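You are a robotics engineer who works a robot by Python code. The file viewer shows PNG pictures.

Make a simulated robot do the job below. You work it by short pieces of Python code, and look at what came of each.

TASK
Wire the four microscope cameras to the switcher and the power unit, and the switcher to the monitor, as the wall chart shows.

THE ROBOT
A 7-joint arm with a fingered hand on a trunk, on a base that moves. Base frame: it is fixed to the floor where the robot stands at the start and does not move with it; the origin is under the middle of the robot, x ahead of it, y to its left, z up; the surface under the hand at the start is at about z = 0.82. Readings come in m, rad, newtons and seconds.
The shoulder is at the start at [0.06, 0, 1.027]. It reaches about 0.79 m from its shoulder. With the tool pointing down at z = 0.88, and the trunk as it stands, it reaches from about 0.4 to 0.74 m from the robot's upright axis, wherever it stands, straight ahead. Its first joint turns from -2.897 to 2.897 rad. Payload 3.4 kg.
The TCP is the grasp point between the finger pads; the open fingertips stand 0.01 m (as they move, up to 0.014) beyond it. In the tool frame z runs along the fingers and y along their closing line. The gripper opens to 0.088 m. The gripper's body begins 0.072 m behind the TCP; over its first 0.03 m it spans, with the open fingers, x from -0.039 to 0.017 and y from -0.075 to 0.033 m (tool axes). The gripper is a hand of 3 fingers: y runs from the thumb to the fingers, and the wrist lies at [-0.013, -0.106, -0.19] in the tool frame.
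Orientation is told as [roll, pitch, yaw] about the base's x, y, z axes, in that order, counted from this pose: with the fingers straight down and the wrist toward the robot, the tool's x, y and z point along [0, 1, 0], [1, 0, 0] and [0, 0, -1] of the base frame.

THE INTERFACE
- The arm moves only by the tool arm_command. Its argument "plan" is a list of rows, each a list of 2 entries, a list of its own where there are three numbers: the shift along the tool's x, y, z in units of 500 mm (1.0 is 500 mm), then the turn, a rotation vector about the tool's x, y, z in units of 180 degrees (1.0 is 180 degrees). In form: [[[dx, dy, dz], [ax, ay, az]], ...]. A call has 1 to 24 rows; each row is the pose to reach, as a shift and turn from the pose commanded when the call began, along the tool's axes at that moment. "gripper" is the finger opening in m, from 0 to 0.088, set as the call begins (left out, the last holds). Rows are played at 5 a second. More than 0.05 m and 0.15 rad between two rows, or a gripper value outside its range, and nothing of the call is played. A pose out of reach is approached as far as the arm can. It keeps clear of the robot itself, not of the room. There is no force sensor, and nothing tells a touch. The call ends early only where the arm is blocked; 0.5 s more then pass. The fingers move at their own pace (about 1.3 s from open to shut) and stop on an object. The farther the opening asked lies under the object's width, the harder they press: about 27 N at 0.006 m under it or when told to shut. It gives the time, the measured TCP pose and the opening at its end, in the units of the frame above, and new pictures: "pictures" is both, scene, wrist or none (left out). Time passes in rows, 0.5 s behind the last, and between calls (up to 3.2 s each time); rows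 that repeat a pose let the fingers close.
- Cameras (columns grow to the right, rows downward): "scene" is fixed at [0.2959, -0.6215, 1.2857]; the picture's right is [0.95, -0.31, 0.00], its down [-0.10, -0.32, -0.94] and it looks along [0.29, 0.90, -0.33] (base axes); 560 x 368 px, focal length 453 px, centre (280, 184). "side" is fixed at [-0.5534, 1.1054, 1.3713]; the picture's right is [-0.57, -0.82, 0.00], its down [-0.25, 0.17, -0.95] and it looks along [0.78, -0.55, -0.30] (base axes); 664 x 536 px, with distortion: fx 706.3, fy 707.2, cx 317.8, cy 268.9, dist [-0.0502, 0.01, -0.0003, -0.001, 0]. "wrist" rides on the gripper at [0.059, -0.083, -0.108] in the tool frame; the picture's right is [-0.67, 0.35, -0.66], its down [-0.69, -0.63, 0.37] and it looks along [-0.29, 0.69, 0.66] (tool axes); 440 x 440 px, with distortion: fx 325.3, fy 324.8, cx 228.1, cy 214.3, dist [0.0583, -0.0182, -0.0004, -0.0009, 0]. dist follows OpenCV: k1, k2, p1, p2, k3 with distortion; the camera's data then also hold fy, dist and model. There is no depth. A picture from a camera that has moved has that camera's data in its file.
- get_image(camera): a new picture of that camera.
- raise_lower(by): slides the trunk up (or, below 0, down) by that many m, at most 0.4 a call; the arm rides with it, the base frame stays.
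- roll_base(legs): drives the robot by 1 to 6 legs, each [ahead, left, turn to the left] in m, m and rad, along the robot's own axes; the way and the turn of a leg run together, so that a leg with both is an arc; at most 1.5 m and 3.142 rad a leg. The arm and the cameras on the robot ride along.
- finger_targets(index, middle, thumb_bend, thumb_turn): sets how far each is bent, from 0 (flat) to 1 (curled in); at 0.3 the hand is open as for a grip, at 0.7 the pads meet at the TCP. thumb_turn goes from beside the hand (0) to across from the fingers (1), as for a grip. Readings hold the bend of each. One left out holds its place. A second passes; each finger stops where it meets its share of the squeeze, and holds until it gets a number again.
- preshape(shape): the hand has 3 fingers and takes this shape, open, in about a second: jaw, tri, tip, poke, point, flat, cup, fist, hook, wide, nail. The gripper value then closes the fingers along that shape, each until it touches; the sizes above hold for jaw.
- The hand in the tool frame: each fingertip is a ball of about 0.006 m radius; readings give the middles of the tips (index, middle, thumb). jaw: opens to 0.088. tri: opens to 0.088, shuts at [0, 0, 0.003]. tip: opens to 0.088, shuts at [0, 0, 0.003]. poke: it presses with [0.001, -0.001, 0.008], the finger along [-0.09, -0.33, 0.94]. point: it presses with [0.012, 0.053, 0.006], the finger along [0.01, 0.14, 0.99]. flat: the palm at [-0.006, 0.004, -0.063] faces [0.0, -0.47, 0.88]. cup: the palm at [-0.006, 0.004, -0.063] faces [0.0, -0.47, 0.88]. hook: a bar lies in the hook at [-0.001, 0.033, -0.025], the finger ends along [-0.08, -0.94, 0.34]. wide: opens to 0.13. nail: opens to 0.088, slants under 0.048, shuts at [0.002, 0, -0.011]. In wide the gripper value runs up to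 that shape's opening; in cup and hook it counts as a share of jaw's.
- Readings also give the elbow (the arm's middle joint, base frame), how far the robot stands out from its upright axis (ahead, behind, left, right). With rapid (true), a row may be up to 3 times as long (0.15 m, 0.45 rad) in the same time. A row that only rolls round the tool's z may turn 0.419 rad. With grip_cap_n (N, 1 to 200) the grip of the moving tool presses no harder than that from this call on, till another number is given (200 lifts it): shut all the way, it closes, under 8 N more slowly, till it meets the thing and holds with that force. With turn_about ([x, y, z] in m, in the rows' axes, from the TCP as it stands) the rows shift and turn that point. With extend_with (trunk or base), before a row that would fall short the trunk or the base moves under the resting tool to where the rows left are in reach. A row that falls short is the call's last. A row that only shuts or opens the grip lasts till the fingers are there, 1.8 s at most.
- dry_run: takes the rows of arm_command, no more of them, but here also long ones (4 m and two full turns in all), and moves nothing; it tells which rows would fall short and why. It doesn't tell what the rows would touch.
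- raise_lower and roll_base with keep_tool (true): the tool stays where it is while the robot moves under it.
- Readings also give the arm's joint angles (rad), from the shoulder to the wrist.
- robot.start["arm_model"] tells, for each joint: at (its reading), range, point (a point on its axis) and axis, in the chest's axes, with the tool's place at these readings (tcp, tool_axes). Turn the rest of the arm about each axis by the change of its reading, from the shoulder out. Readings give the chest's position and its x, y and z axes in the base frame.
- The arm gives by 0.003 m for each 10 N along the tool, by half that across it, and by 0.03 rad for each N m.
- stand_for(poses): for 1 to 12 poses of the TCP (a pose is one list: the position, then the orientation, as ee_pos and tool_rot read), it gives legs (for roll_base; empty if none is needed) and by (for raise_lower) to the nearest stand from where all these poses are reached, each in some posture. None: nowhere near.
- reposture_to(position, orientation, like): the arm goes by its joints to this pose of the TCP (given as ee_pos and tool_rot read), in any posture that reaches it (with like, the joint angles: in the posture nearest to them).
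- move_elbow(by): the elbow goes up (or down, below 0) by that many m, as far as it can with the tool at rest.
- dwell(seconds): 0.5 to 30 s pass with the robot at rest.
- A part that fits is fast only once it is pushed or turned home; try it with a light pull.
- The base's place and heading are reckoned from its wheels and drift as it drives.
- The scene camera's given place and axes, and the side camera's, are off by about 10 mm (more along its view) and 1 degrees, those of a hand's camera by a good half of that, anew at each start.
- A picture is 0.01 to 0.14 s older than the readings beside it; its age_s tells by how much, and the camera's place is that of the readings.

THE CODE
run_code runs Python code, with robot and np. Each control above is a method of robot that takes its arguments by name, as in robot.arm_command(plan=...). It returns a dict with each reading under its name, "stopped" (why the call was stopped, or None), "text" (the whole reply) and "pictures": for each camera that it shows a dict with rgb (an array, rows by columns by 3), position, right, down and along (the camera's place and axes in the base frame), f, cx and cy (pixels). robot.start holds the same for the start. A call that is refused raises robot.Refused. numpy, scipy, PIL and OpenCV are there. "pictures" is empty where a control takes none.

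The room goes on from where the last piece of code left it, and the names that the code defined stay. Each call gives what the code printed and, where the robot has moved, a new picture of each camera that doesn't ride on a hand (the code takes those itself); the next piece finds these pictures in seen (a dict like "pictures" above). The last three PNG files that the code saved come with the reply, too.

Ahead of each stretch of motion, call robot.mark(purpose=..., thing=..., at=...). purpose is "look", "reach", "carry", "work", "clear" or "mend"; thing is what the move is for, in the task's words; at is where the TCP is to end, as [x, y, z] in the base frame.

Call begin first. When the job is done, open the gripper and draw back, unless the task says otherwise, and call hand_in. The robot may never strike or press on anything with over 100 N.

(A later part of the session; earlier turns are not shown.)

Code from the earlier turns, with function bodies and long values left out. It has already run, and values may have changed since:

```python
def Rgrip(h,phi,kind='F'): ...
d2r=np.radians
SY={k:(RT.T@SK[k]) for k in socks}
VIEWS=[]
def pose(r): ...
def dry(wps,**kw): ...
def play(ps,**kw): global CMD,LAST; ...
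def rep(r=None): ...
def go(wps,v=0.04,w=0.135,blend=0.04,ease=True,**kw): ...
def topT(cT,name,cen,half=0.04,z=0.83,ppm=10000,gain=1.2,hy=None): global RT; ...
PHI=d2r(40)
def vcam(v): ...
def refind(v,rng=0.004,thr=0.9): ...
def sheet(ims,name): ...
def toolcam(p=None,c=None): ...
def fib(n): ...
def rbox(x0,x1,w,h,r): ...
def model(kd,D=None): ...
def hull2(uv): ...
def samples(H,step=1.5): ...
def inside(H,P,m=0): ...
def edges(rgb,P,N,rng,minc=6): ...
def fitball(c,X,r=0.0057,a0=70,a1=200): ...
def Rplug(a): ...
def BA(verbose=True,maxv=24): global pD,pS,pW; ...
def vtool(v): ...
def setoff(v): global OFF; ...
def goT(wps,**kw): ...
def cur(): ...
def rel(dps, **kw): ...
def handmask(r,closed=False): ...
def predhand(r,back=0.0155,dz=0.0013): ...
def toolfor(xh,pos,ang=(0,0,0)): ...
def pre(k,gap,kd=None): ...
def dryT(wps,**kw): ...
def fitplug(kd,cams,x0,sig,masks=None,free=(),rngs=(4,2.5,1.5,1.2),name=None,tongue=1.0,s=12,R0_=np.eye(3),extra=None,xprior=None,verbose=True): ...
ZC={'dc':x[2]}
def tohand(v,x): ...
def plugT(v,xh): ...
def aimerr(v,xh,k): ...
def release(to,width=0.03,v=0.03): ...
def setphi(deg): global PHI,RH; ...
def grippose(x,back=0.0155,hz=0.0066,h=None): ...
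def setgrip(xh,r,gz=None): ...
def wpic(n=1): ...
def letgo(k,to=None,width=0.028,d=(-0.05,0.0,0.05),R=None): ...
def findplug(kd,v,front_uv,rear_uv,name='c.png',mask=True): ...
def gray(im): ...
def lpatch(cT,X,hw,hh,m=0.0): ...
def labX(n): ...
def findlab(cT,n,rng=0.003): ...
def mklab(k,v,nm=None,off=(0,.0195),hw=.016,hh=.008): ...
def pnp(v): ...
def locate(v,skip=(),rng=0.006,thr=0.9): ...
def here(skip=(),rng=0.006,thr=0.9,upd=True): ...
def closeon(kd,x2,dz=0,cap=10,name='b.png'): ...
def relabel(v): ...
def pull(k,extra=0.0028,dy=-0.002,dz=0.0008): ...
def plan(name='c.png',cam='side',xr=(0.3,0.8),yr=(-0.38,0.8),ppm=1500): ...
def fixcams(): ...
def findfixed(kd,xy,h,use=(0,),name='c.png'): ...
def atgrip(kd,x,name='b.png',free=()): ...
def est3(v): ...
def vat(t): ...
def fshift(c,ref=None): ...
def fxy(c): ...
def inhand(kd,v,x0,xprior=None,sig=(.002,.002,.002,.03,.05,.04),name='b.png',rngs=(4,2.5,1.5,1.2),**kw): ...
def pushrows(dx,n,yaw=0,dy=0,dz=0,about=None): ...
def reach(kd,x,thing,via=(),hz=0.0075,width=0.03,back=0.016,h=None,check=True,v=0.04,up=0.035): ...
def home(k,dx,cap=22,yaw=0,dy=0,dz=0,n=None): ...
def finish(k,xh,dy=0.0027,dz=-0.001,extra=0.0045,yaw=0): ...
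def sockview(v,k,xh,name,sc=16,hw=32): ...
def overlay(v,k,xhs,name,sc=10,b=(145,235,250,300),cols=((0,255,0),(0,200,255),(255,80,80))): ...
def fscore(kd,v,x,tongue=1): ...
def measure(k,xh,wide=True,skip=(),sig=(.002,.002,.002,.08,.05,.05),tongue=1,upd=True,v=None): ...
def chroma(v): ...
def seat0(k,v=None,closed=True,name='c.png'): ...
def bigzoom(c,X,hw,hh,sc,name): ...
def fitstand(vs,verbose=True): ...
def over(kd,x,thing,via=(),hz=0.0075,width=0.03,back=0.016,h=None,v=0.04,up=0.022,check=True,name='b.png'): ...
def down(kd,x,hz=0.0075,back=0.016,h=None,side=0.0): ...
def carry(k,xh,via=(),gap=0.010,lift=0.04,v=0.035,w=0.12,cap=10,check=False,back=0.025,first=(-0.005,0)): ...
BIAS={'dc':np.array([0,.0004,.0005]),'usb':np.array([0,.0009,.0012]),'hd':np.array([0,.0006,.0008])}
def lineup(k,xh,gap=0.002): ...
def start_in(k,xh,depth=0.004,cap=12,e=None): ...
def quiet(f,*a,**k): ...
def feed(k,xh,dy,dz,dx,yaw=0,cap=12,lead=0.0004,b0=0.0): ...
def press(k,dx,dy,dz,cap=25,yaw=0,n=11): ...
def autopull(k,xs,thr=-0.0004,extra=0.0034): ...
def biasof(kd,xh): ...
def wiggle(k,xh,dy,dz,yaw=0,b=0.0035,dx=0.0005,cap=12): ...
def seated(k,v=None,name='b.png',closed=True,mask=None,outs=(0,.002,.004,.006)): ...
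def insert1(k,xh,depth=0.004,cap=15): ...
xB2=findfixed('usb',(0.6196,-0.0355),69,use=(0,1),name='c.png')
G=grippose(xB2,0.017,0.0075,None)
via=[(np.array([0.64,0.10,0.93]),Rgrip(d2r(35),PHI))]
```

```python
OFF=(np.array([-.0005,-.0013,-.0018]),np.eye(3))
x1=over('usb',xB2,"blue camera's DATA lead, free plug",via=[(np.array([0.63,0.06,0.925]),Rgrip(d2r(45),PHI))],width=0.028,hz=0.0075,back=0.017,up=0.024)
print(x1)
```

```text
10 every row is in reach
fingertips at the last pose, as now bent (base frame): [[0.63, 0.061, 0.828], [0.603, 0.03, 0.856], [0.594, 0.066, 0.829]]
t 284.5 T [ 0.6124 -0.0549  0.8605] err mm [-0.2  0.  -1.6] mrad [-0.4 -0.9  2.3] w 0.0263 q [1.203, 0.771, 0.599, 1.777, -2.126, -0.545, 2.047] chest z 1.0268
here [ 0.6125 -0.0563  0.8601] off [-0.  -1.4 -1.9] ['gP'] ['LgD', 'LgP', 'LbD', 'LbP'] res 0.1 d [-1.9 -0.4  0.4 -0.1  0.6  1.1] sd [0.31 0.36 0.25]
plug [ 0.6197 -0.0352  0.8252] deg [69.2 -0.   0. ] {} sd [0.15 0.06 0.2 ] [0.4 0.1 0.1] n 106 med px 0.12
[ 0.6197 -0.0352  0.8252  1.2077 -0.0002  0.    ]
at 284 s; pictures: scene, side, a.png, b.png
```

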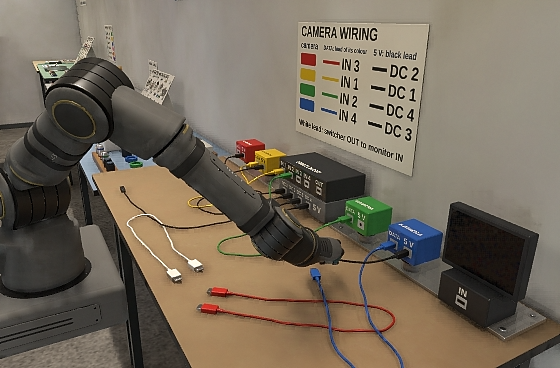

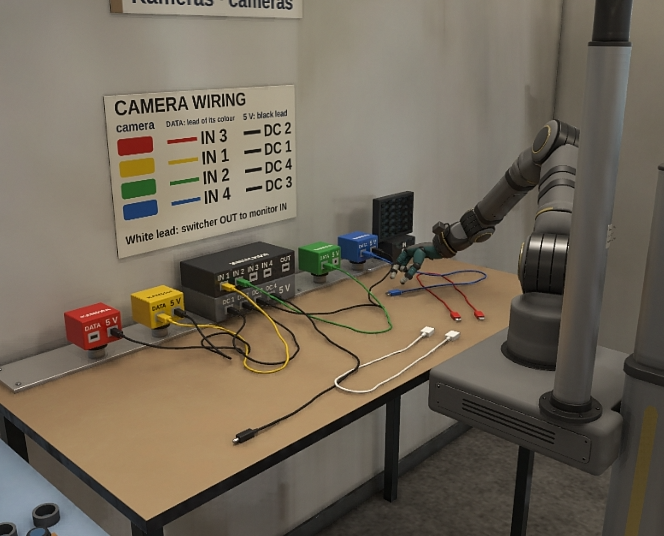

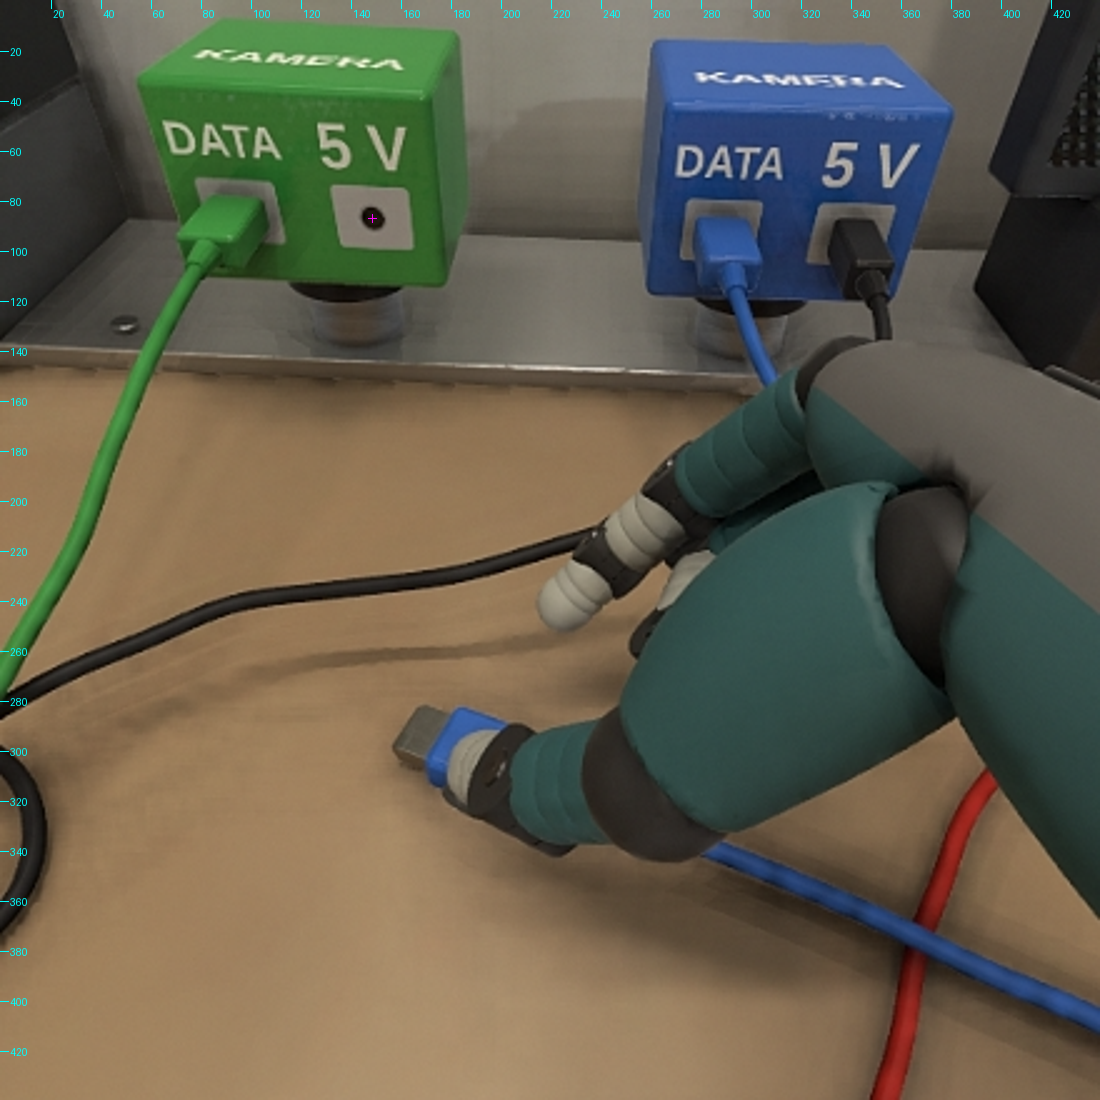

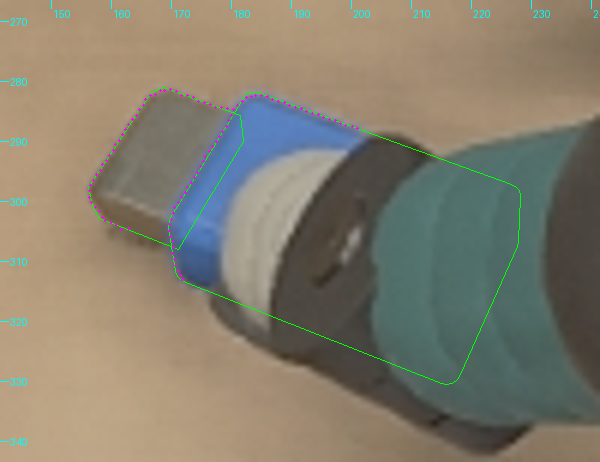

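```python
x2=down('usb',x1,0.0075,0.017,None)
```

```text
t 285.5 T [ 0.6128 -0.0531  0.8295] err mm [-0.3 -1.7 -2.8] mrad [ 0.7 -0.8  0.6] w 0.0263 q [1.227, 0.857, 0.63, 1.799, -2.04, -0.454, 1.916] chest z 1.0268
here [ 0.6136 -0.0522  0.8296] off [ 0.5 -0.8 -2.7] ['gP'] [] res 0.03 d [ 1.6  0.1  0.4  0.1 -0.7 -0.3] sd [0.32 0.44 0.5 ]
plug [ 0.6203 -0.035   0.8249] deg [68.6 -0.   0. ] {} sd [0.15 0.05 0.17] [0.2 0.1 0.1] n 187 med px 0.17
balls in plug frame [[-15.0, -20.2, 2.3], [-16.7, 20.6, 2.5]] height [6.5 6.7]
 z by size - rest z, mm -1.26
at 285 s; pictures: scene, side, b.png
```

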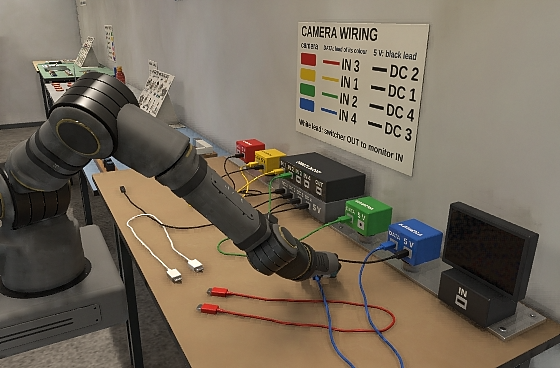

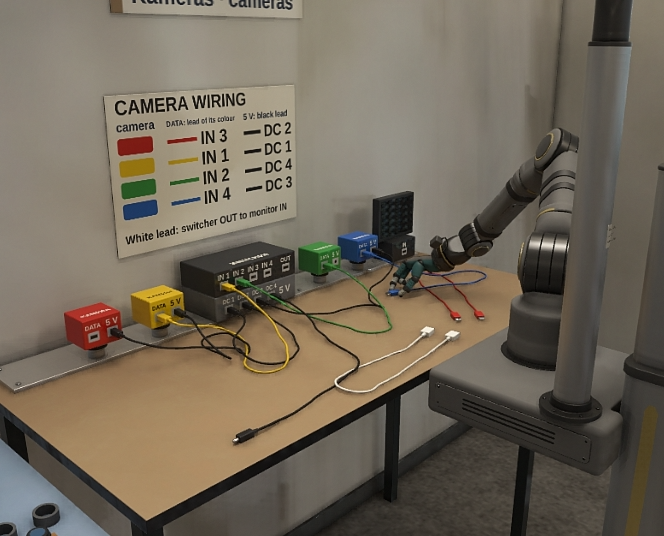

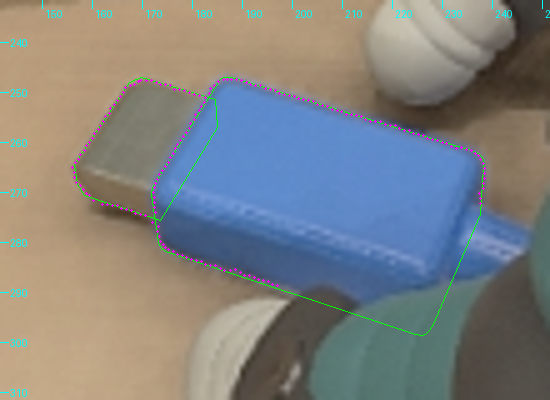

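```python
xh=closeon('usb',x2,dz=-0.0007,cap=12)
biasof('usb',xh)
OFF=(np.array([.0006,-.0024,-.0013]),np.eye(3))
xc=xh.copy(); xc[4]=xh[4]+d2r(-2)
via=[(np.array([0.63,0.05,0.935]),Rgrip(d2r(48),PHI)),(np.array([0.675,0.18,0.925]),Rgrip(d2r(12),PHI))]
carry('IN4',xc,via,check=True,lift=0.06,back=0.018,first=(0.0,0.012))
```

```text
t 286.9 T [ 0.6129 -0.0528  0.8293] err mm [-0.2 -1.4 -2.3] mrad [ 0.7 -0.8  0.6] w 0.0107 q [1.227, 0.857, 0.632, 1.799, -2.04, -0.452, 1.915] chest z 1.0268
[[-0.0001, 0.0115, 0.0028], [-0.0069, -0.0032, -0.0434], [-0.0002, -0.012, 0.0014]] [2.5 0.  2.4]
here [ 0.6136 -0.0519  0.8294] off [ 0.5 -0.8 -2.7] ['gP'] [] res 0.02 d [ 1.5  0.1  0.4  0.1 -0.7 -0.3] sd [0.32 0.43 0.49]
plug [ 0.6188 -0.0344  0.8248] deg [71.   0.3  0.8] {} sd [0.12 0.05 0.14] [0.4 0.4 1. ] n 143 med px 0.18
 in hand [ 0.0105 -0.0014  0.0157] [1.8 0.4 0.9] balls [[-16.9, -12.3, 2.6], [-17.1, 11.3, 3.2]] {'g': array([-0.017 ,  0.    ,  0.0029]), 'z': np.float64(0.0020829222290241374)}
 bias tip [ 0.16 -0.29 -0.41] face [ 0.16 -0.26 -0.36] deg [-0.2  0.3 -0.2]
14 every row is in reach
fingertips at the last pose, as now bent (base frame): [[0.673, 0.335, 0.908], [0.636, 0.344, 0.939], [0.669, 0.357, 0.909]]
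at 287 s; pictures: scene, side, b.png
```

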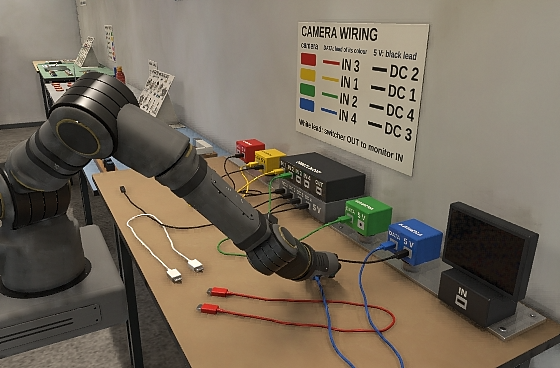

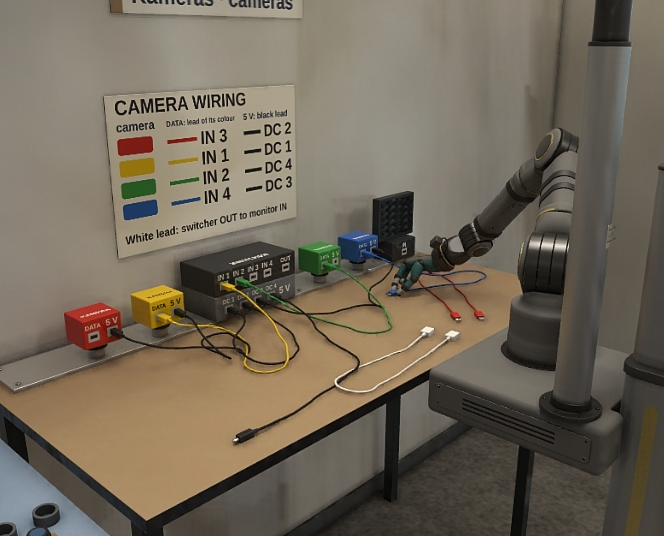

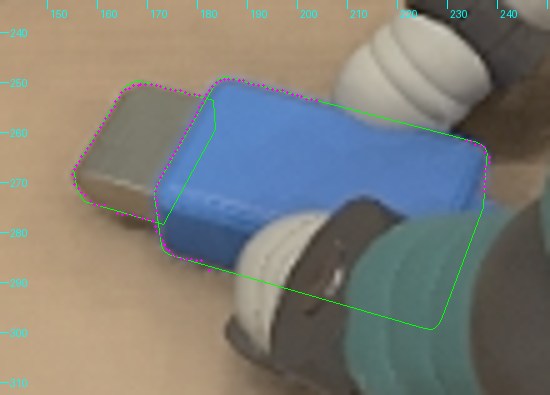

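```python
r=carry('IN4',xc,via,lift=0.06,back=0.018,first=(0.0,0.012),cap=17)
xh=measure('IN4',xc)
```

```text
t 290.9 T [0.7233 0.2196 0.9094] err mm [ 1.1 -0.1 -2.2] mrad [-3.1 -5.7  4.5] w 0.0097 q [-0.396, 0.784, 0.077, 1.377, 1.988, -1.098, -0.218] chest z 1.0258
[[0.0017, 0.0108, 0.0031], [-0.0076, -0.0018, -0.0486], [0.0035, -0.0115, 0.0016]] [-0.9  0.   5.9]
here [0.7222 0.2183 0.909 ] off [-0.1 -1.4 -2.6] ['IN3', 'IN4', 'OUT', 'gP'] ['LIN3', 'LIN4', 'LOUT', 'LDC3'] res 0.29 d [ 0.3  0.8 -1.3  0.4  0.3  0.7] sd [0.17 0.15 0.15]
 scores [0.09 0.69 0.38]
plug [0.0146 0.0003 0.0151] deg [-2.4 -5.6  5.6] {} sd [0.1  0.19 0.25] [0.5 0.7 1.1] n 135 med px 0.15
 balls in plug [[-17.1, -11.0, 3.0], [-17.4, 11.4, 3.2]] y img -0.13 read -0.35 [0.95 0.94] prior res [0.08]
 tip - socket mm [-7.94 -1.19  2.57] plug deg [-3.9 -4.3  4.5]
at 291 s; pictures: scene, side, b.png, a.png
```

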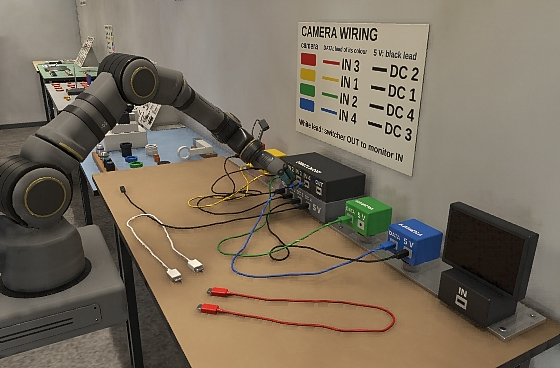

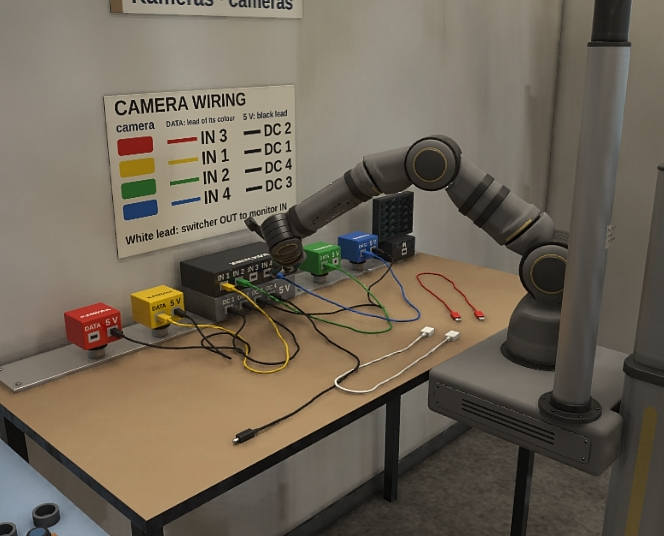

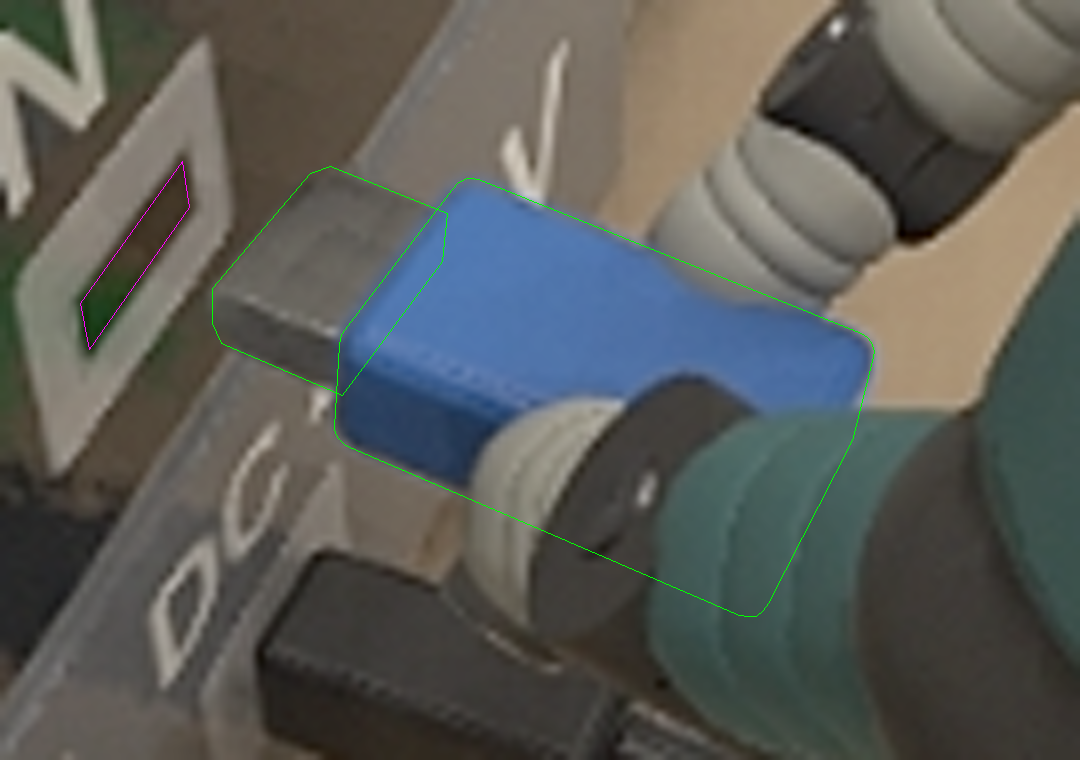

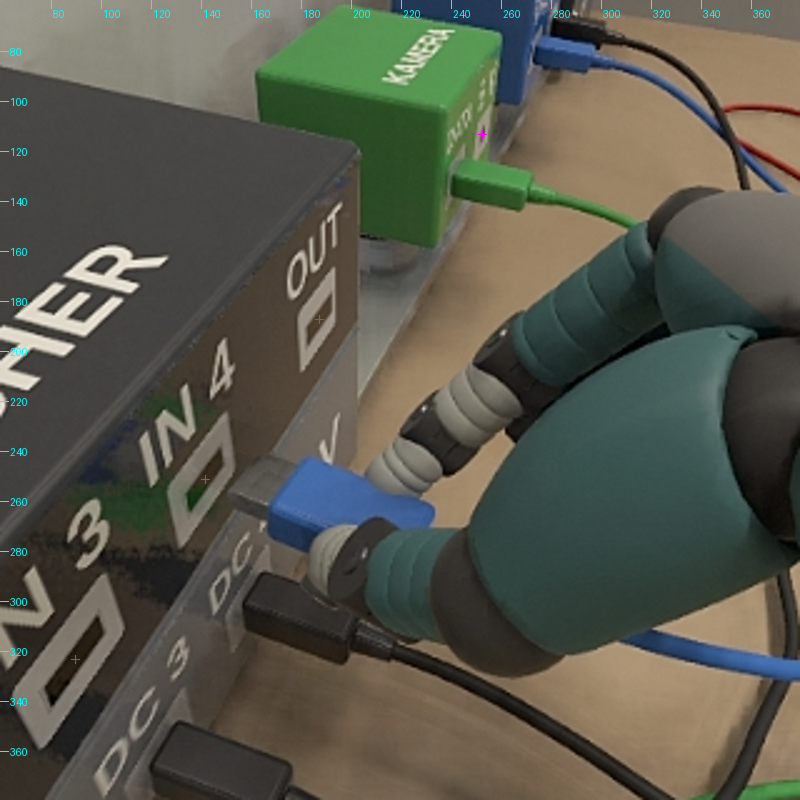

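```python
xh=insert1('IN4',xh,cap=17)
```

```text
t 292.2 T [0.7289 0.2173 0.9103] err mm [ 0.6 -1.5 -0.7] mrad [-3.  -0.5  3.8] w 0.0091 q [-0.382, 0.813, 0.087, 1.316, 1.986, -1.127, -0.375] chest z 1.0258
[[0.0017, 0.0108, 0.0031], [-0.0076, -0.0018, -0.0486], [0.0019, -0.0123, 0.0016]]
here [0.7283 0.2166 0.9093] off [-0.  -2.2 -1.7] ['IN3', 'OUT'] ['LIN3', 'LIN4', 'LOUT', 'LDC3'] res 0.27 d [ 0.9  0.5 -0.3  0.6 -0.3  0.9] sd [0.19 0.18 0.15]
 scores [0.61 0.63 0.63]
plug [ 0.0138 -0.0004  0.0152] deg [-0.6 -5.1  4.6] {} sd [0.1  0.16 0.22] [0.4 0.6 0.9] n 130 med px 0.16
 balls in plug [[-16.8, -11.2, 3.3], [-17.8, 11.9, 2.8]] y img -0.08 read -0.75 [0.94 0.95] prior res [0.05]
 tip - socket mm [-2.61 -0.24 -0.18] plug deg [ 1.6  0.9 -0.9]
 tip - socket mm [-2.61 -0.24 -0.18] plug deg [ 1.6  0.9 -0.9]
 tip - socket mm [-1.99 -1.11  0.56] plug deg [-0.1  0.2 -0.1]
NOT STARTED
at 292 s; pictures: scene, side, b.png, a.png
```

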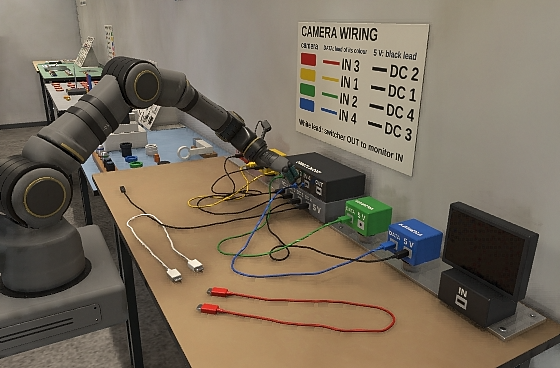

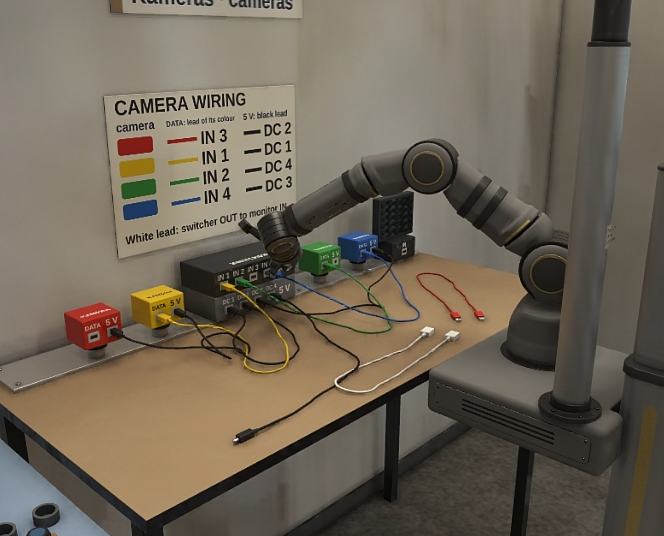

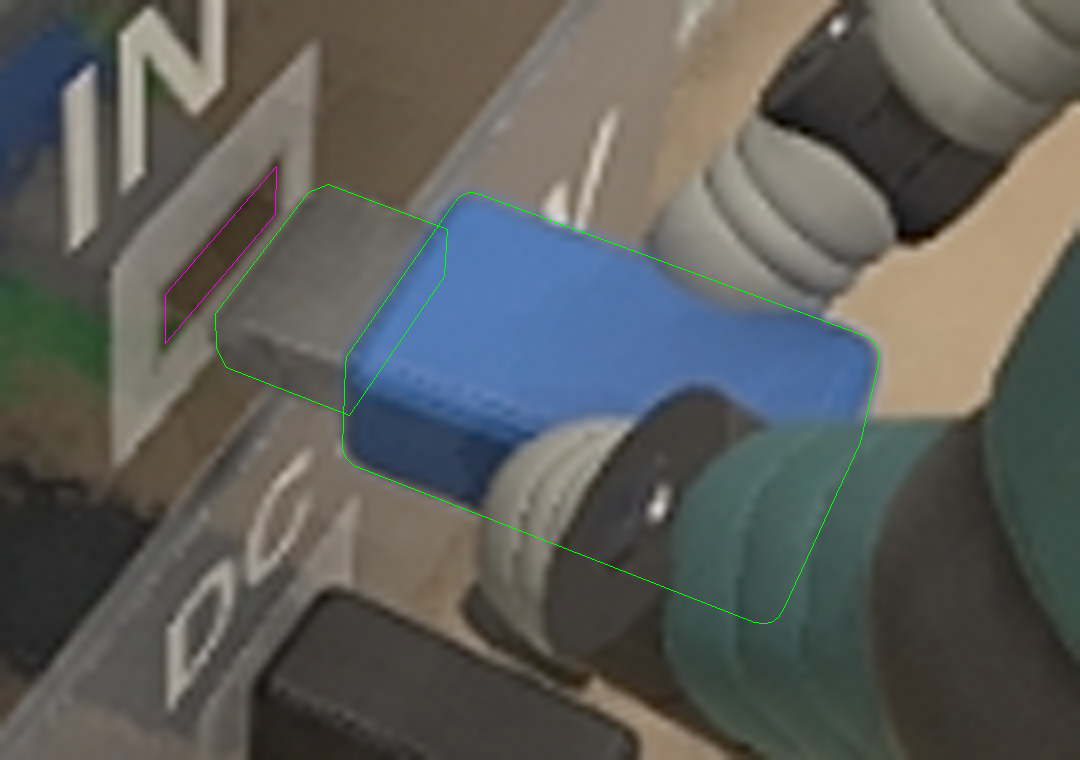

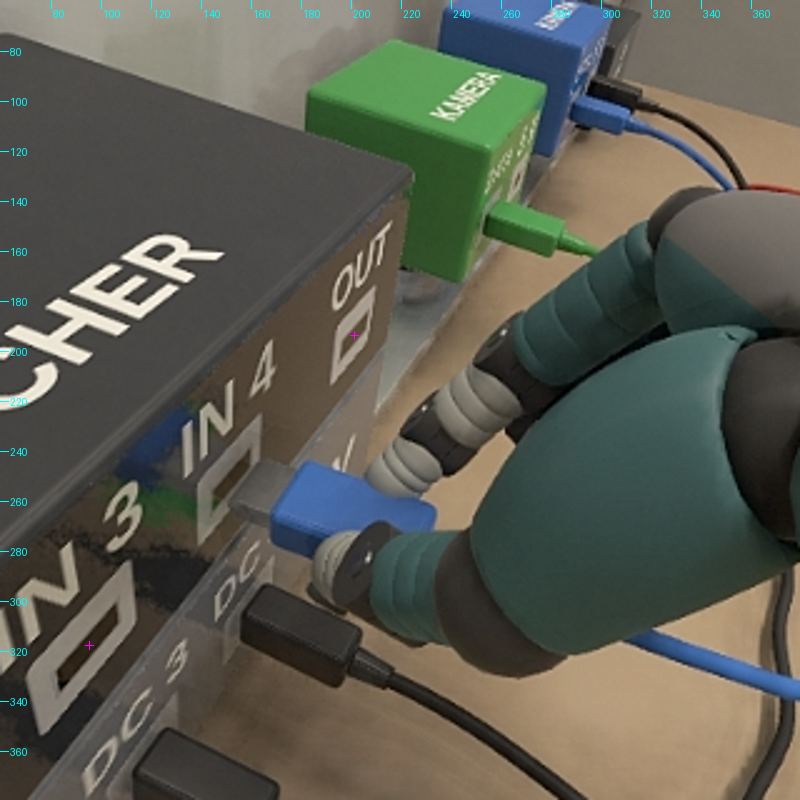

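```python
e=aimerr(VIEWS[-1],xh,'IN4')-BIAS['usb']*0.6
xh=feed('IN4',xh,-e[1],-e[2],0.004-e[0],cap=17,b0=0.0002,lead=0.0002)
```

```text
tip - socket mm [-2.61 -0.24 -0.18] plug deg [ 1.6  0.9 -0.9]
t 293.4 T [0.7338 0.2175 0.9103] err mm [-1.1 -1.6 -0.6] mrad [-3.  -0.5  1.8] w 0.0091 q [-0.379, 0.834, 0.089, 1.279, 1.99, -1.133, -0.393] chest z 1.0258
[[0.0017, 0.0108, 0.0031], [-0.0076, -0.0018, -0.0486], [0.0003, -0.0119, 0.0026]]
here [0.7334 0.2163 0.9098] off [-0.  -2.2 -1.7] ['IN3', 'OUT'] ['LIN3', 'LIN4', 'LOUT', 'LDC3'] res 0.2 d [ 0.1  0.5  0.2  0.3 -0.3  0.4] sd [0.18 0.17 0.14]
 scores [0.77 0.61 0.61]
plug [ 0.0127 -0.0006  0.0152] deg [ 0.4 -3.1  4.4] {} sd [0.19 0.27 0.35] [0.8 1.  1.5] n 90 med px 0.14
 balls in plug [[-16.3, -11.1, 3.4], [-17.5, 11.6, 1.2]] y img -0.33 read -0.55 [0.95 0.96] prior res [0.14]
 tip - socket mm [ 1.56 -0.38 -0.68] plug deg [ 2.4  3.  -1. ]
 give [-1.5 -0.6  0.6]
at 293 s; pictures: scene, side, b.png, a.png
```

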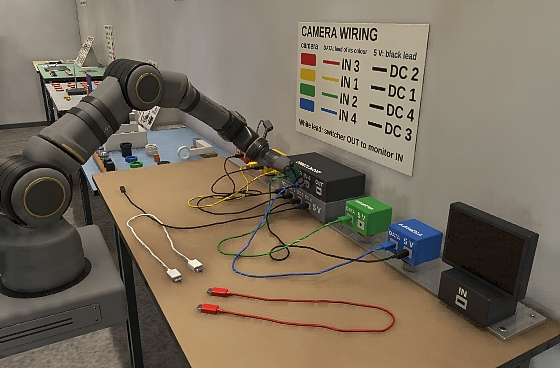

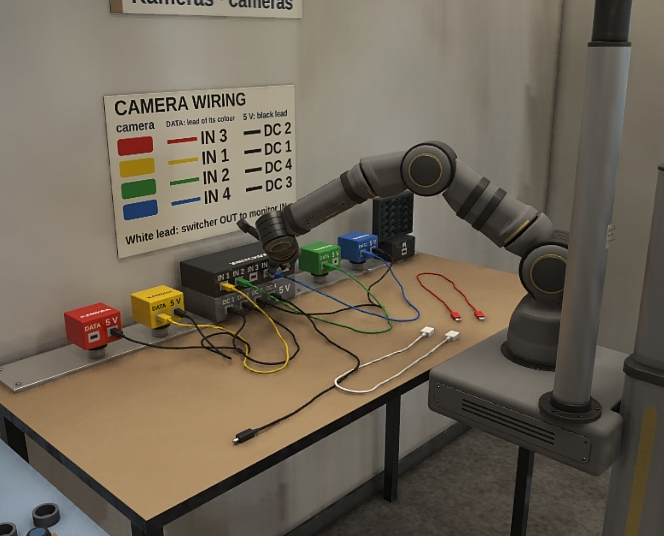

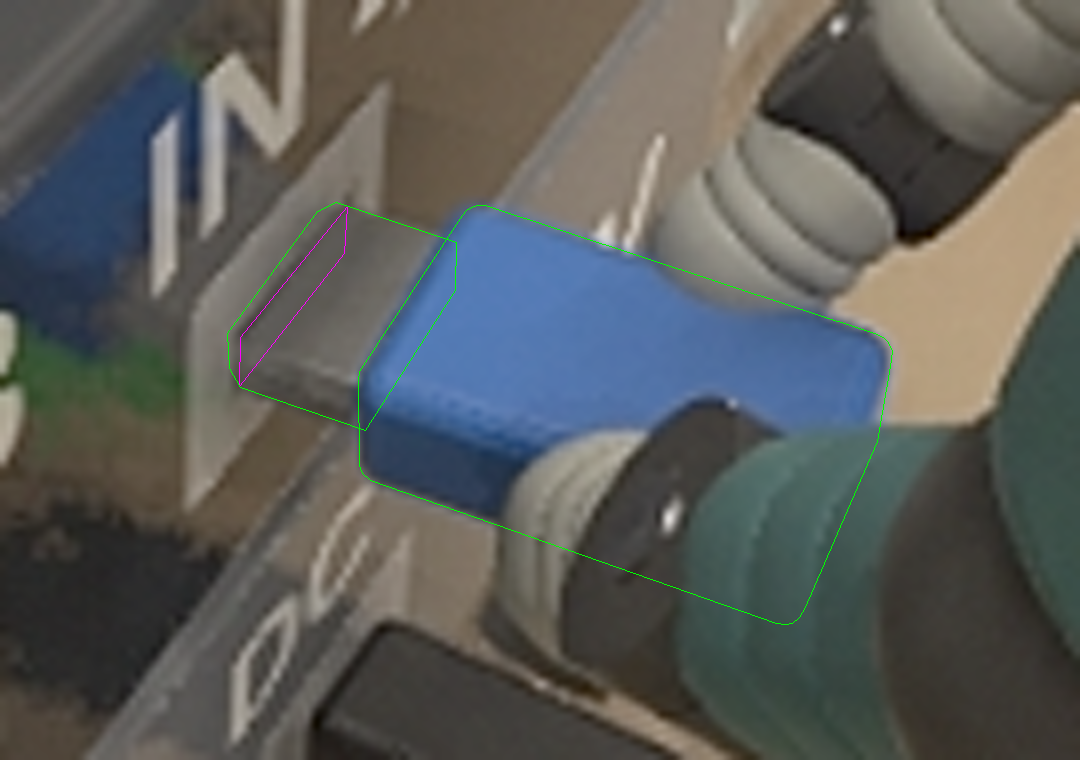

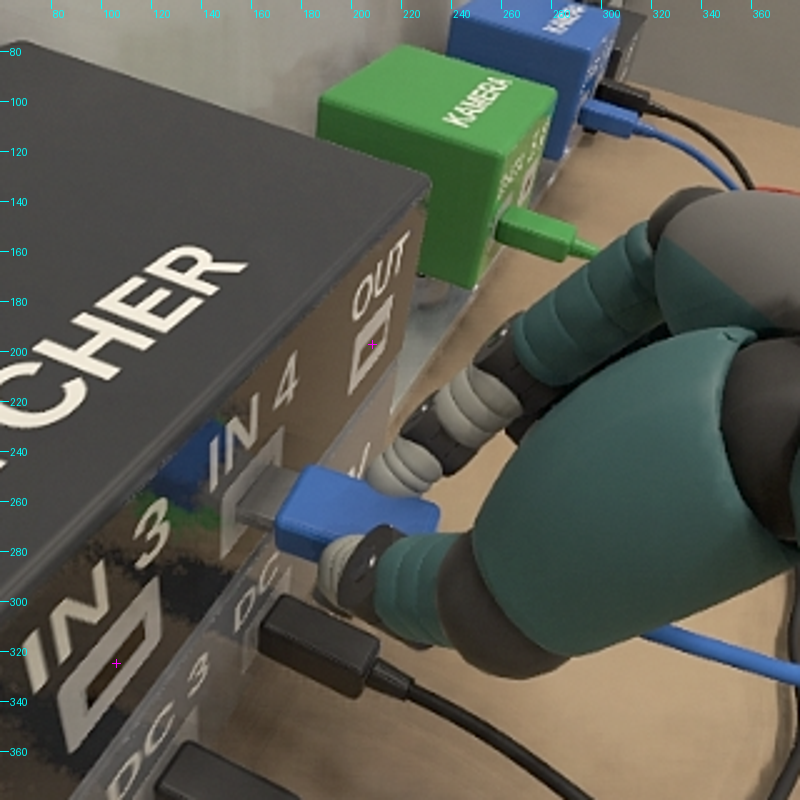

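```python
xs=press('IN4',0.0075+0.0055,dy=0.0026,dz=-0.0015)
xs=autopull('IN4',xs,extra=0.004)
```

```text
t 295.8 T [0.743  0.2198 0.9094] err mm [-5.  -1.9 -0. ] mrad [-3.   0.5 -2.3] w 0.0085 q [-0.372, 0.883, 0.094, 1.196, 1.998, -1.15, -0.431] chest z 1.0268
[[0.0001, 0.0111, 0.003], [-0.0076, -0.0018, -0.0486], [0.0005, -0.0105, 0.0024]]
here [0.7432 0.2183 0.9097] off [-0.  -2.2 -1.7] ['IN3', 'OUT'] ['LIN3', 'LIN4', 'LOUT', 'LDC3'] res 0.34 d [ 0.6  0.8  0.1  0.4 -0.6  0.5] sd [0.17 0.18 0.15]
 tips - socket [[-14.6, -10.8, 3.3], [-15.4, 10.7, 1.9]] give [-4.7 -1.1  2. ]
 seat IN4 face - panel mm [-0.07 -0.39 -0.3 ] deg [ 1.7  0.3 -0.2] score 0.87
t 296.9 T [0.7388 0.2186 0.9092] err mm [-0.4 -1.9 -1.8] mrad [-1.9 -1.5 -2.1] w 0.01 q [-0.375, 0.857, 0.094, 1.243, 1.99, -1.14, -0.407] chest z 1.0265
[[0.0054, 0.0109, 0.004], [-0.0076, -0.0018, -0.0486], [0.0042, -0.0118, 0.0025]]
here [0.739  0.2174 0.9084] off [-0.  -2.2 -1.7] ['IN3', 'OUT'] ['LIN3', 'LIN4', 'LOUT', 'LDC3'] res 0.18 d [ 0.7  0.4  0.5 -0.4 -0.2  0.1] sd [0.17 0.17 0.15]
 seat IN4 face - panel mm [ 0.07 -0.3  -0.18] deg [1.  0.6 0.5] score 0.9
PULLED give [-0.2 -0.9 -0.9]
at 297 s; pictures: scene, side, a.png, b.png
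```

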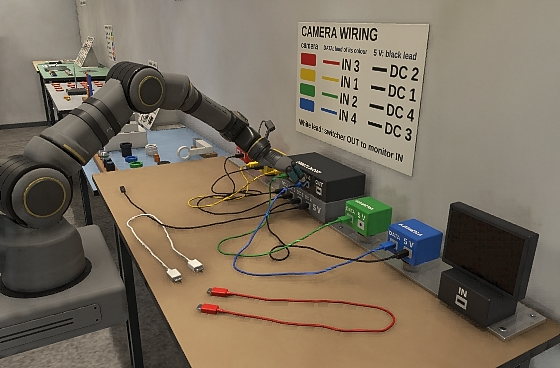

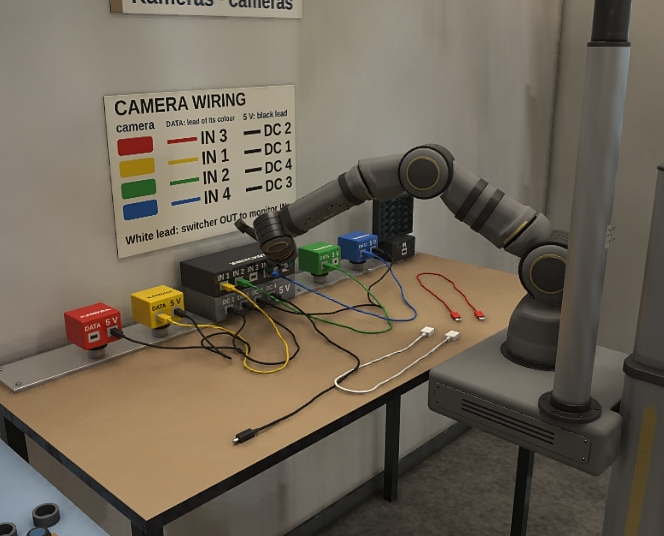

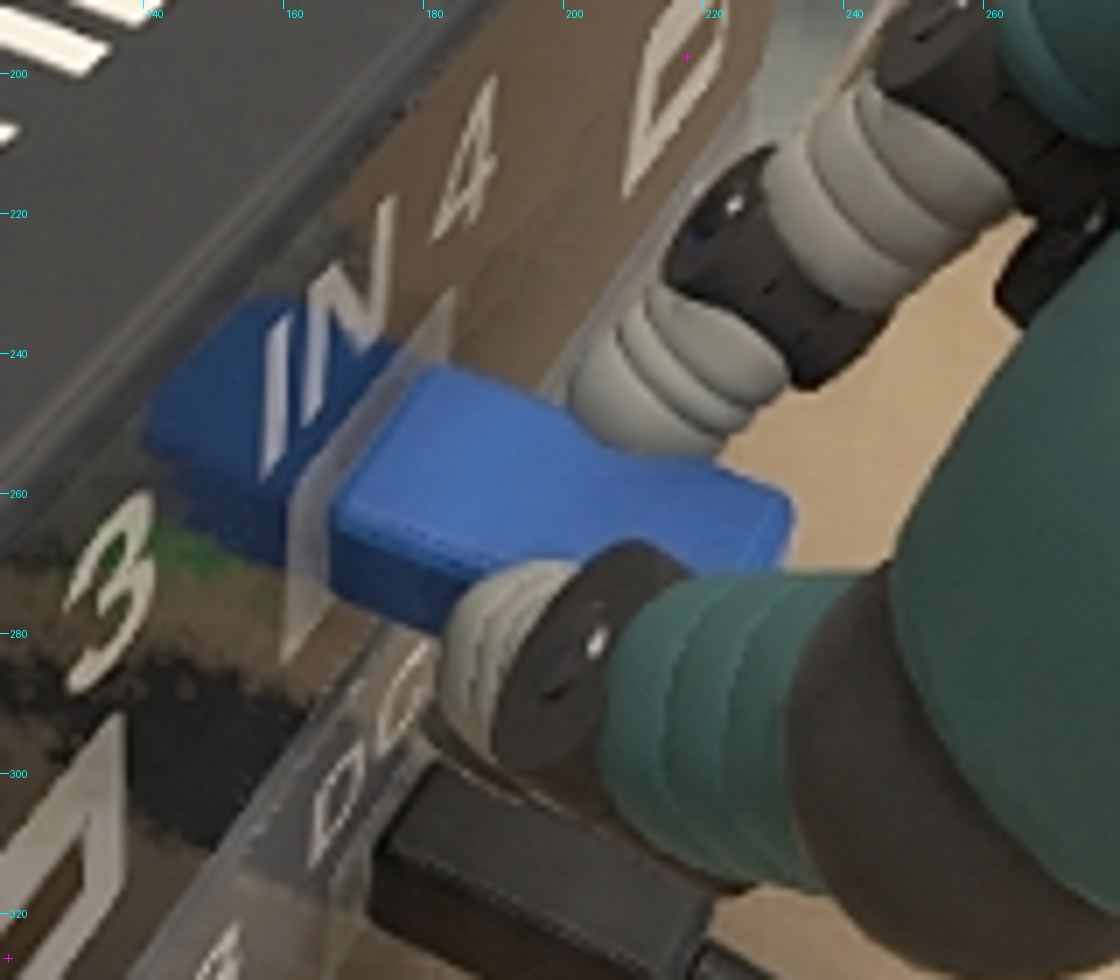

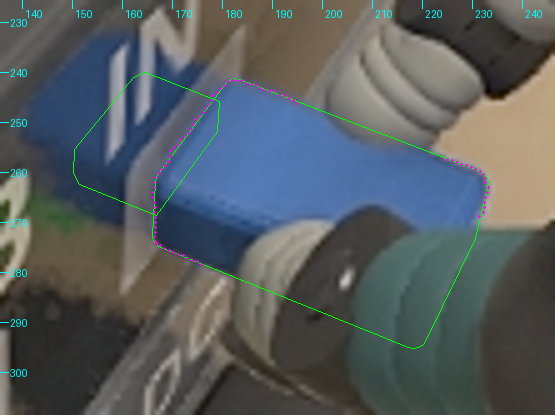

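```python
v=letgo('IN4',d=(-0.055,0,0.04),width=0.028,R=Rgrip(d2r(-8),PHI))
```

```text
t 299.4 T [0.6836 0.2196 0.9499] err mm [-0.6 -0.9 -1.1] mrad [-0.1 -1.2 -0. ] w 0.0277 q [-0.419, 0.642, 0.106, 1.478, 2.047, -1.227, -0.15] chest z 1.0265
here [0.6844 0.2185 0.9491] off [ 0.2 -2.  -1.9] ['IN3', 'OUT', 'gP'] ['LIN4', 'LOUT', 'LDC3'] res 0.2 d [-0.6  0.6 -0.9  0.9  0.4  0.4] sd [0.25 0.23 0.16]
 seat IN4 face - panel mm [-0.17  0.17  0.11] deg [-0.5  2.1 -2.4] score 0.79
at 299 s; pictures: scene, side, a.png, b.png
```

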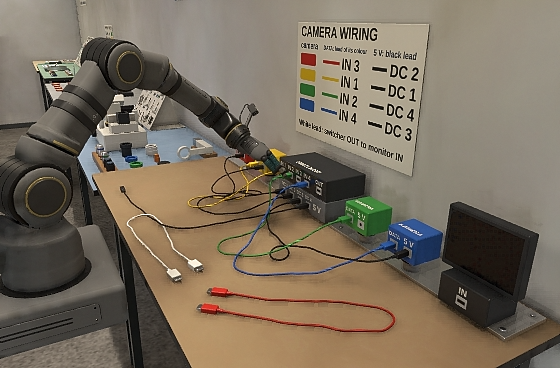

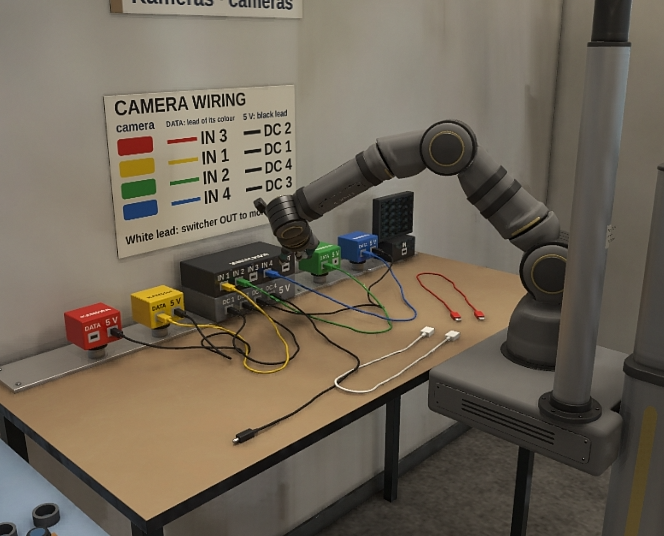

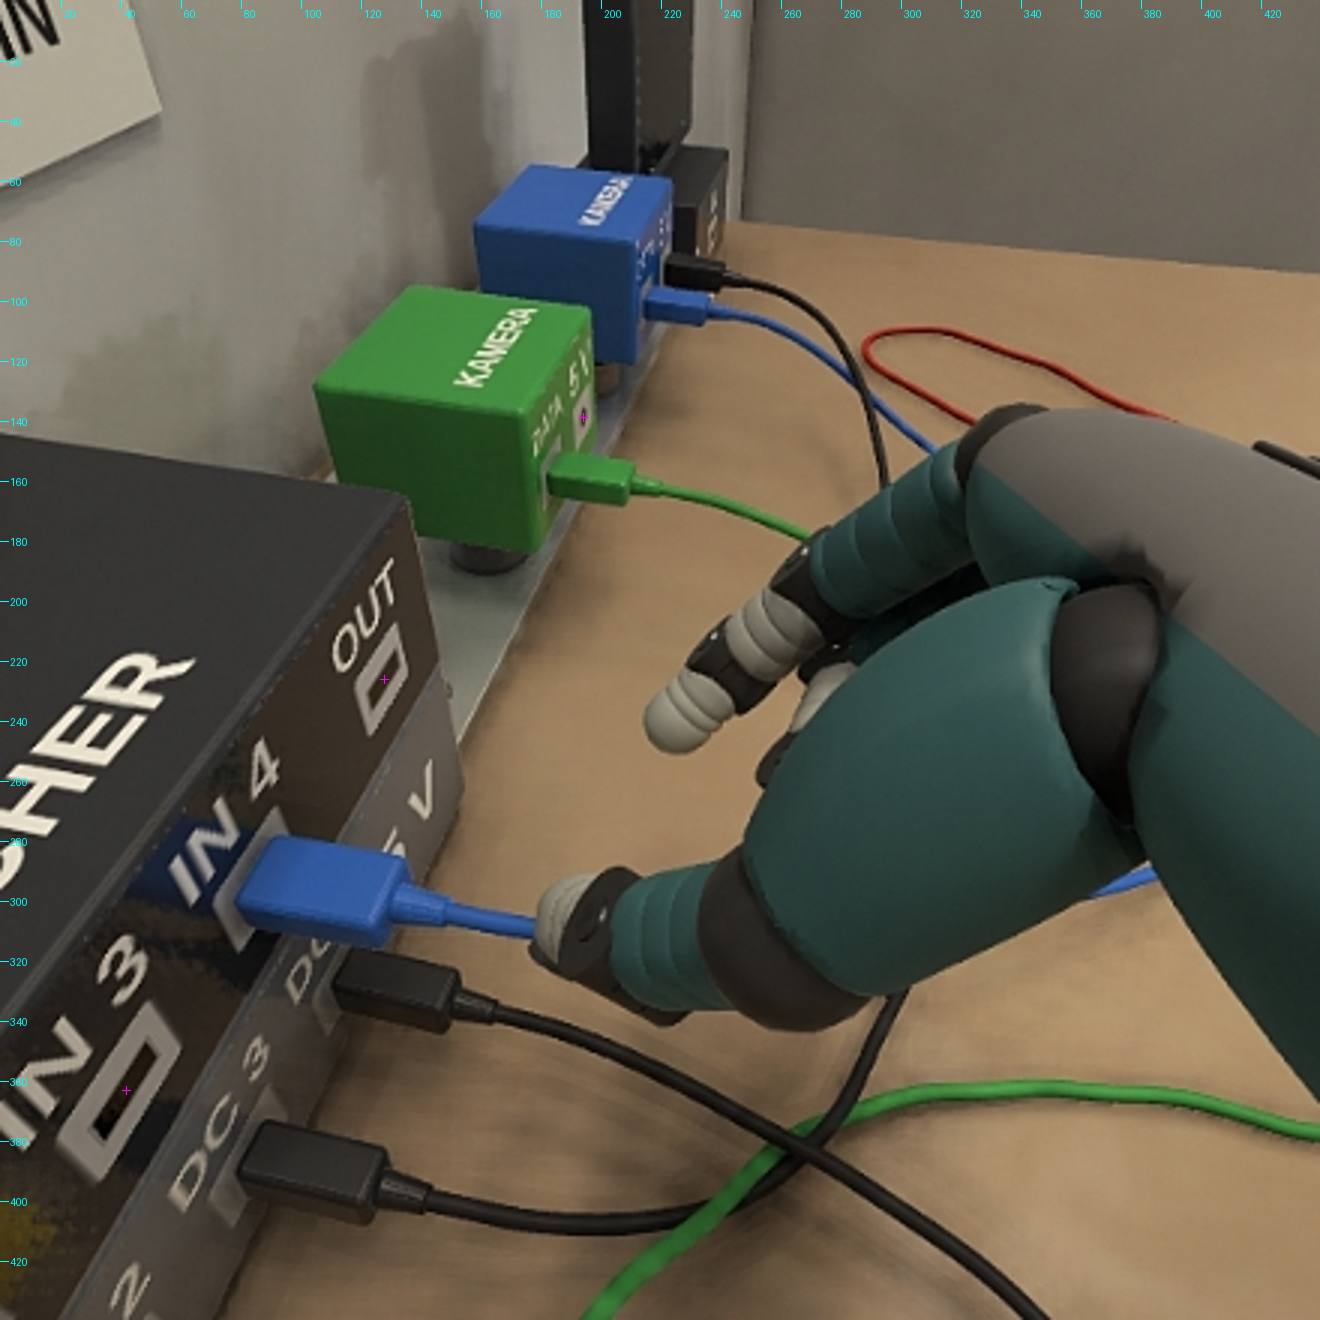

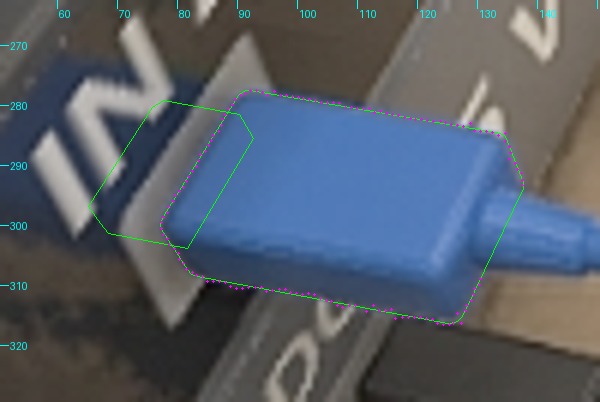

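```python
ZC['hd']=0.8257
cs=fixcams()
xWa,ims1=fitplug('hd',cs,[0.42,0.083,ZC['hd'],d2r(-88),0,0],[.005,.005,.0003,.2,.002,.002],free=('L','W','H'),rngs=(3,2.5,2,1.5,1.2),tongue=0.5)
xWb,ims2=fitplug('hd',cs,[0.372,0.066,ZC['hd'],d2r(-88),0,0],[.005,.005,.0003,.2,.002,.002],free=('L','W','H'),rngs=(3,2.5,2,1.5,1.2),tongue=0.5)
sheet(ims1,'a.png');sheet(ims2,'b.png')
```

```text
plug [0.421  0.0836 0.8258] deg [-78.3   0.   -0. ] {'L': 25.47, 'W': 18.79, 'H': 10.63} sd [0.5  0.67 0.24] [2.  0.1 0.1] n 67 med px 0.16
plug [0.3706 0.0671 0.8258] deg [-85.3  -0.   -0. ] {'L': 25.74, 'W': 19.25, 'H': 10.73} sd [0.51 0.72 0.24] [1.8 0.1 0.1] n 69 med px 0.16
at 299 s; pictures: a.png, b.png
```

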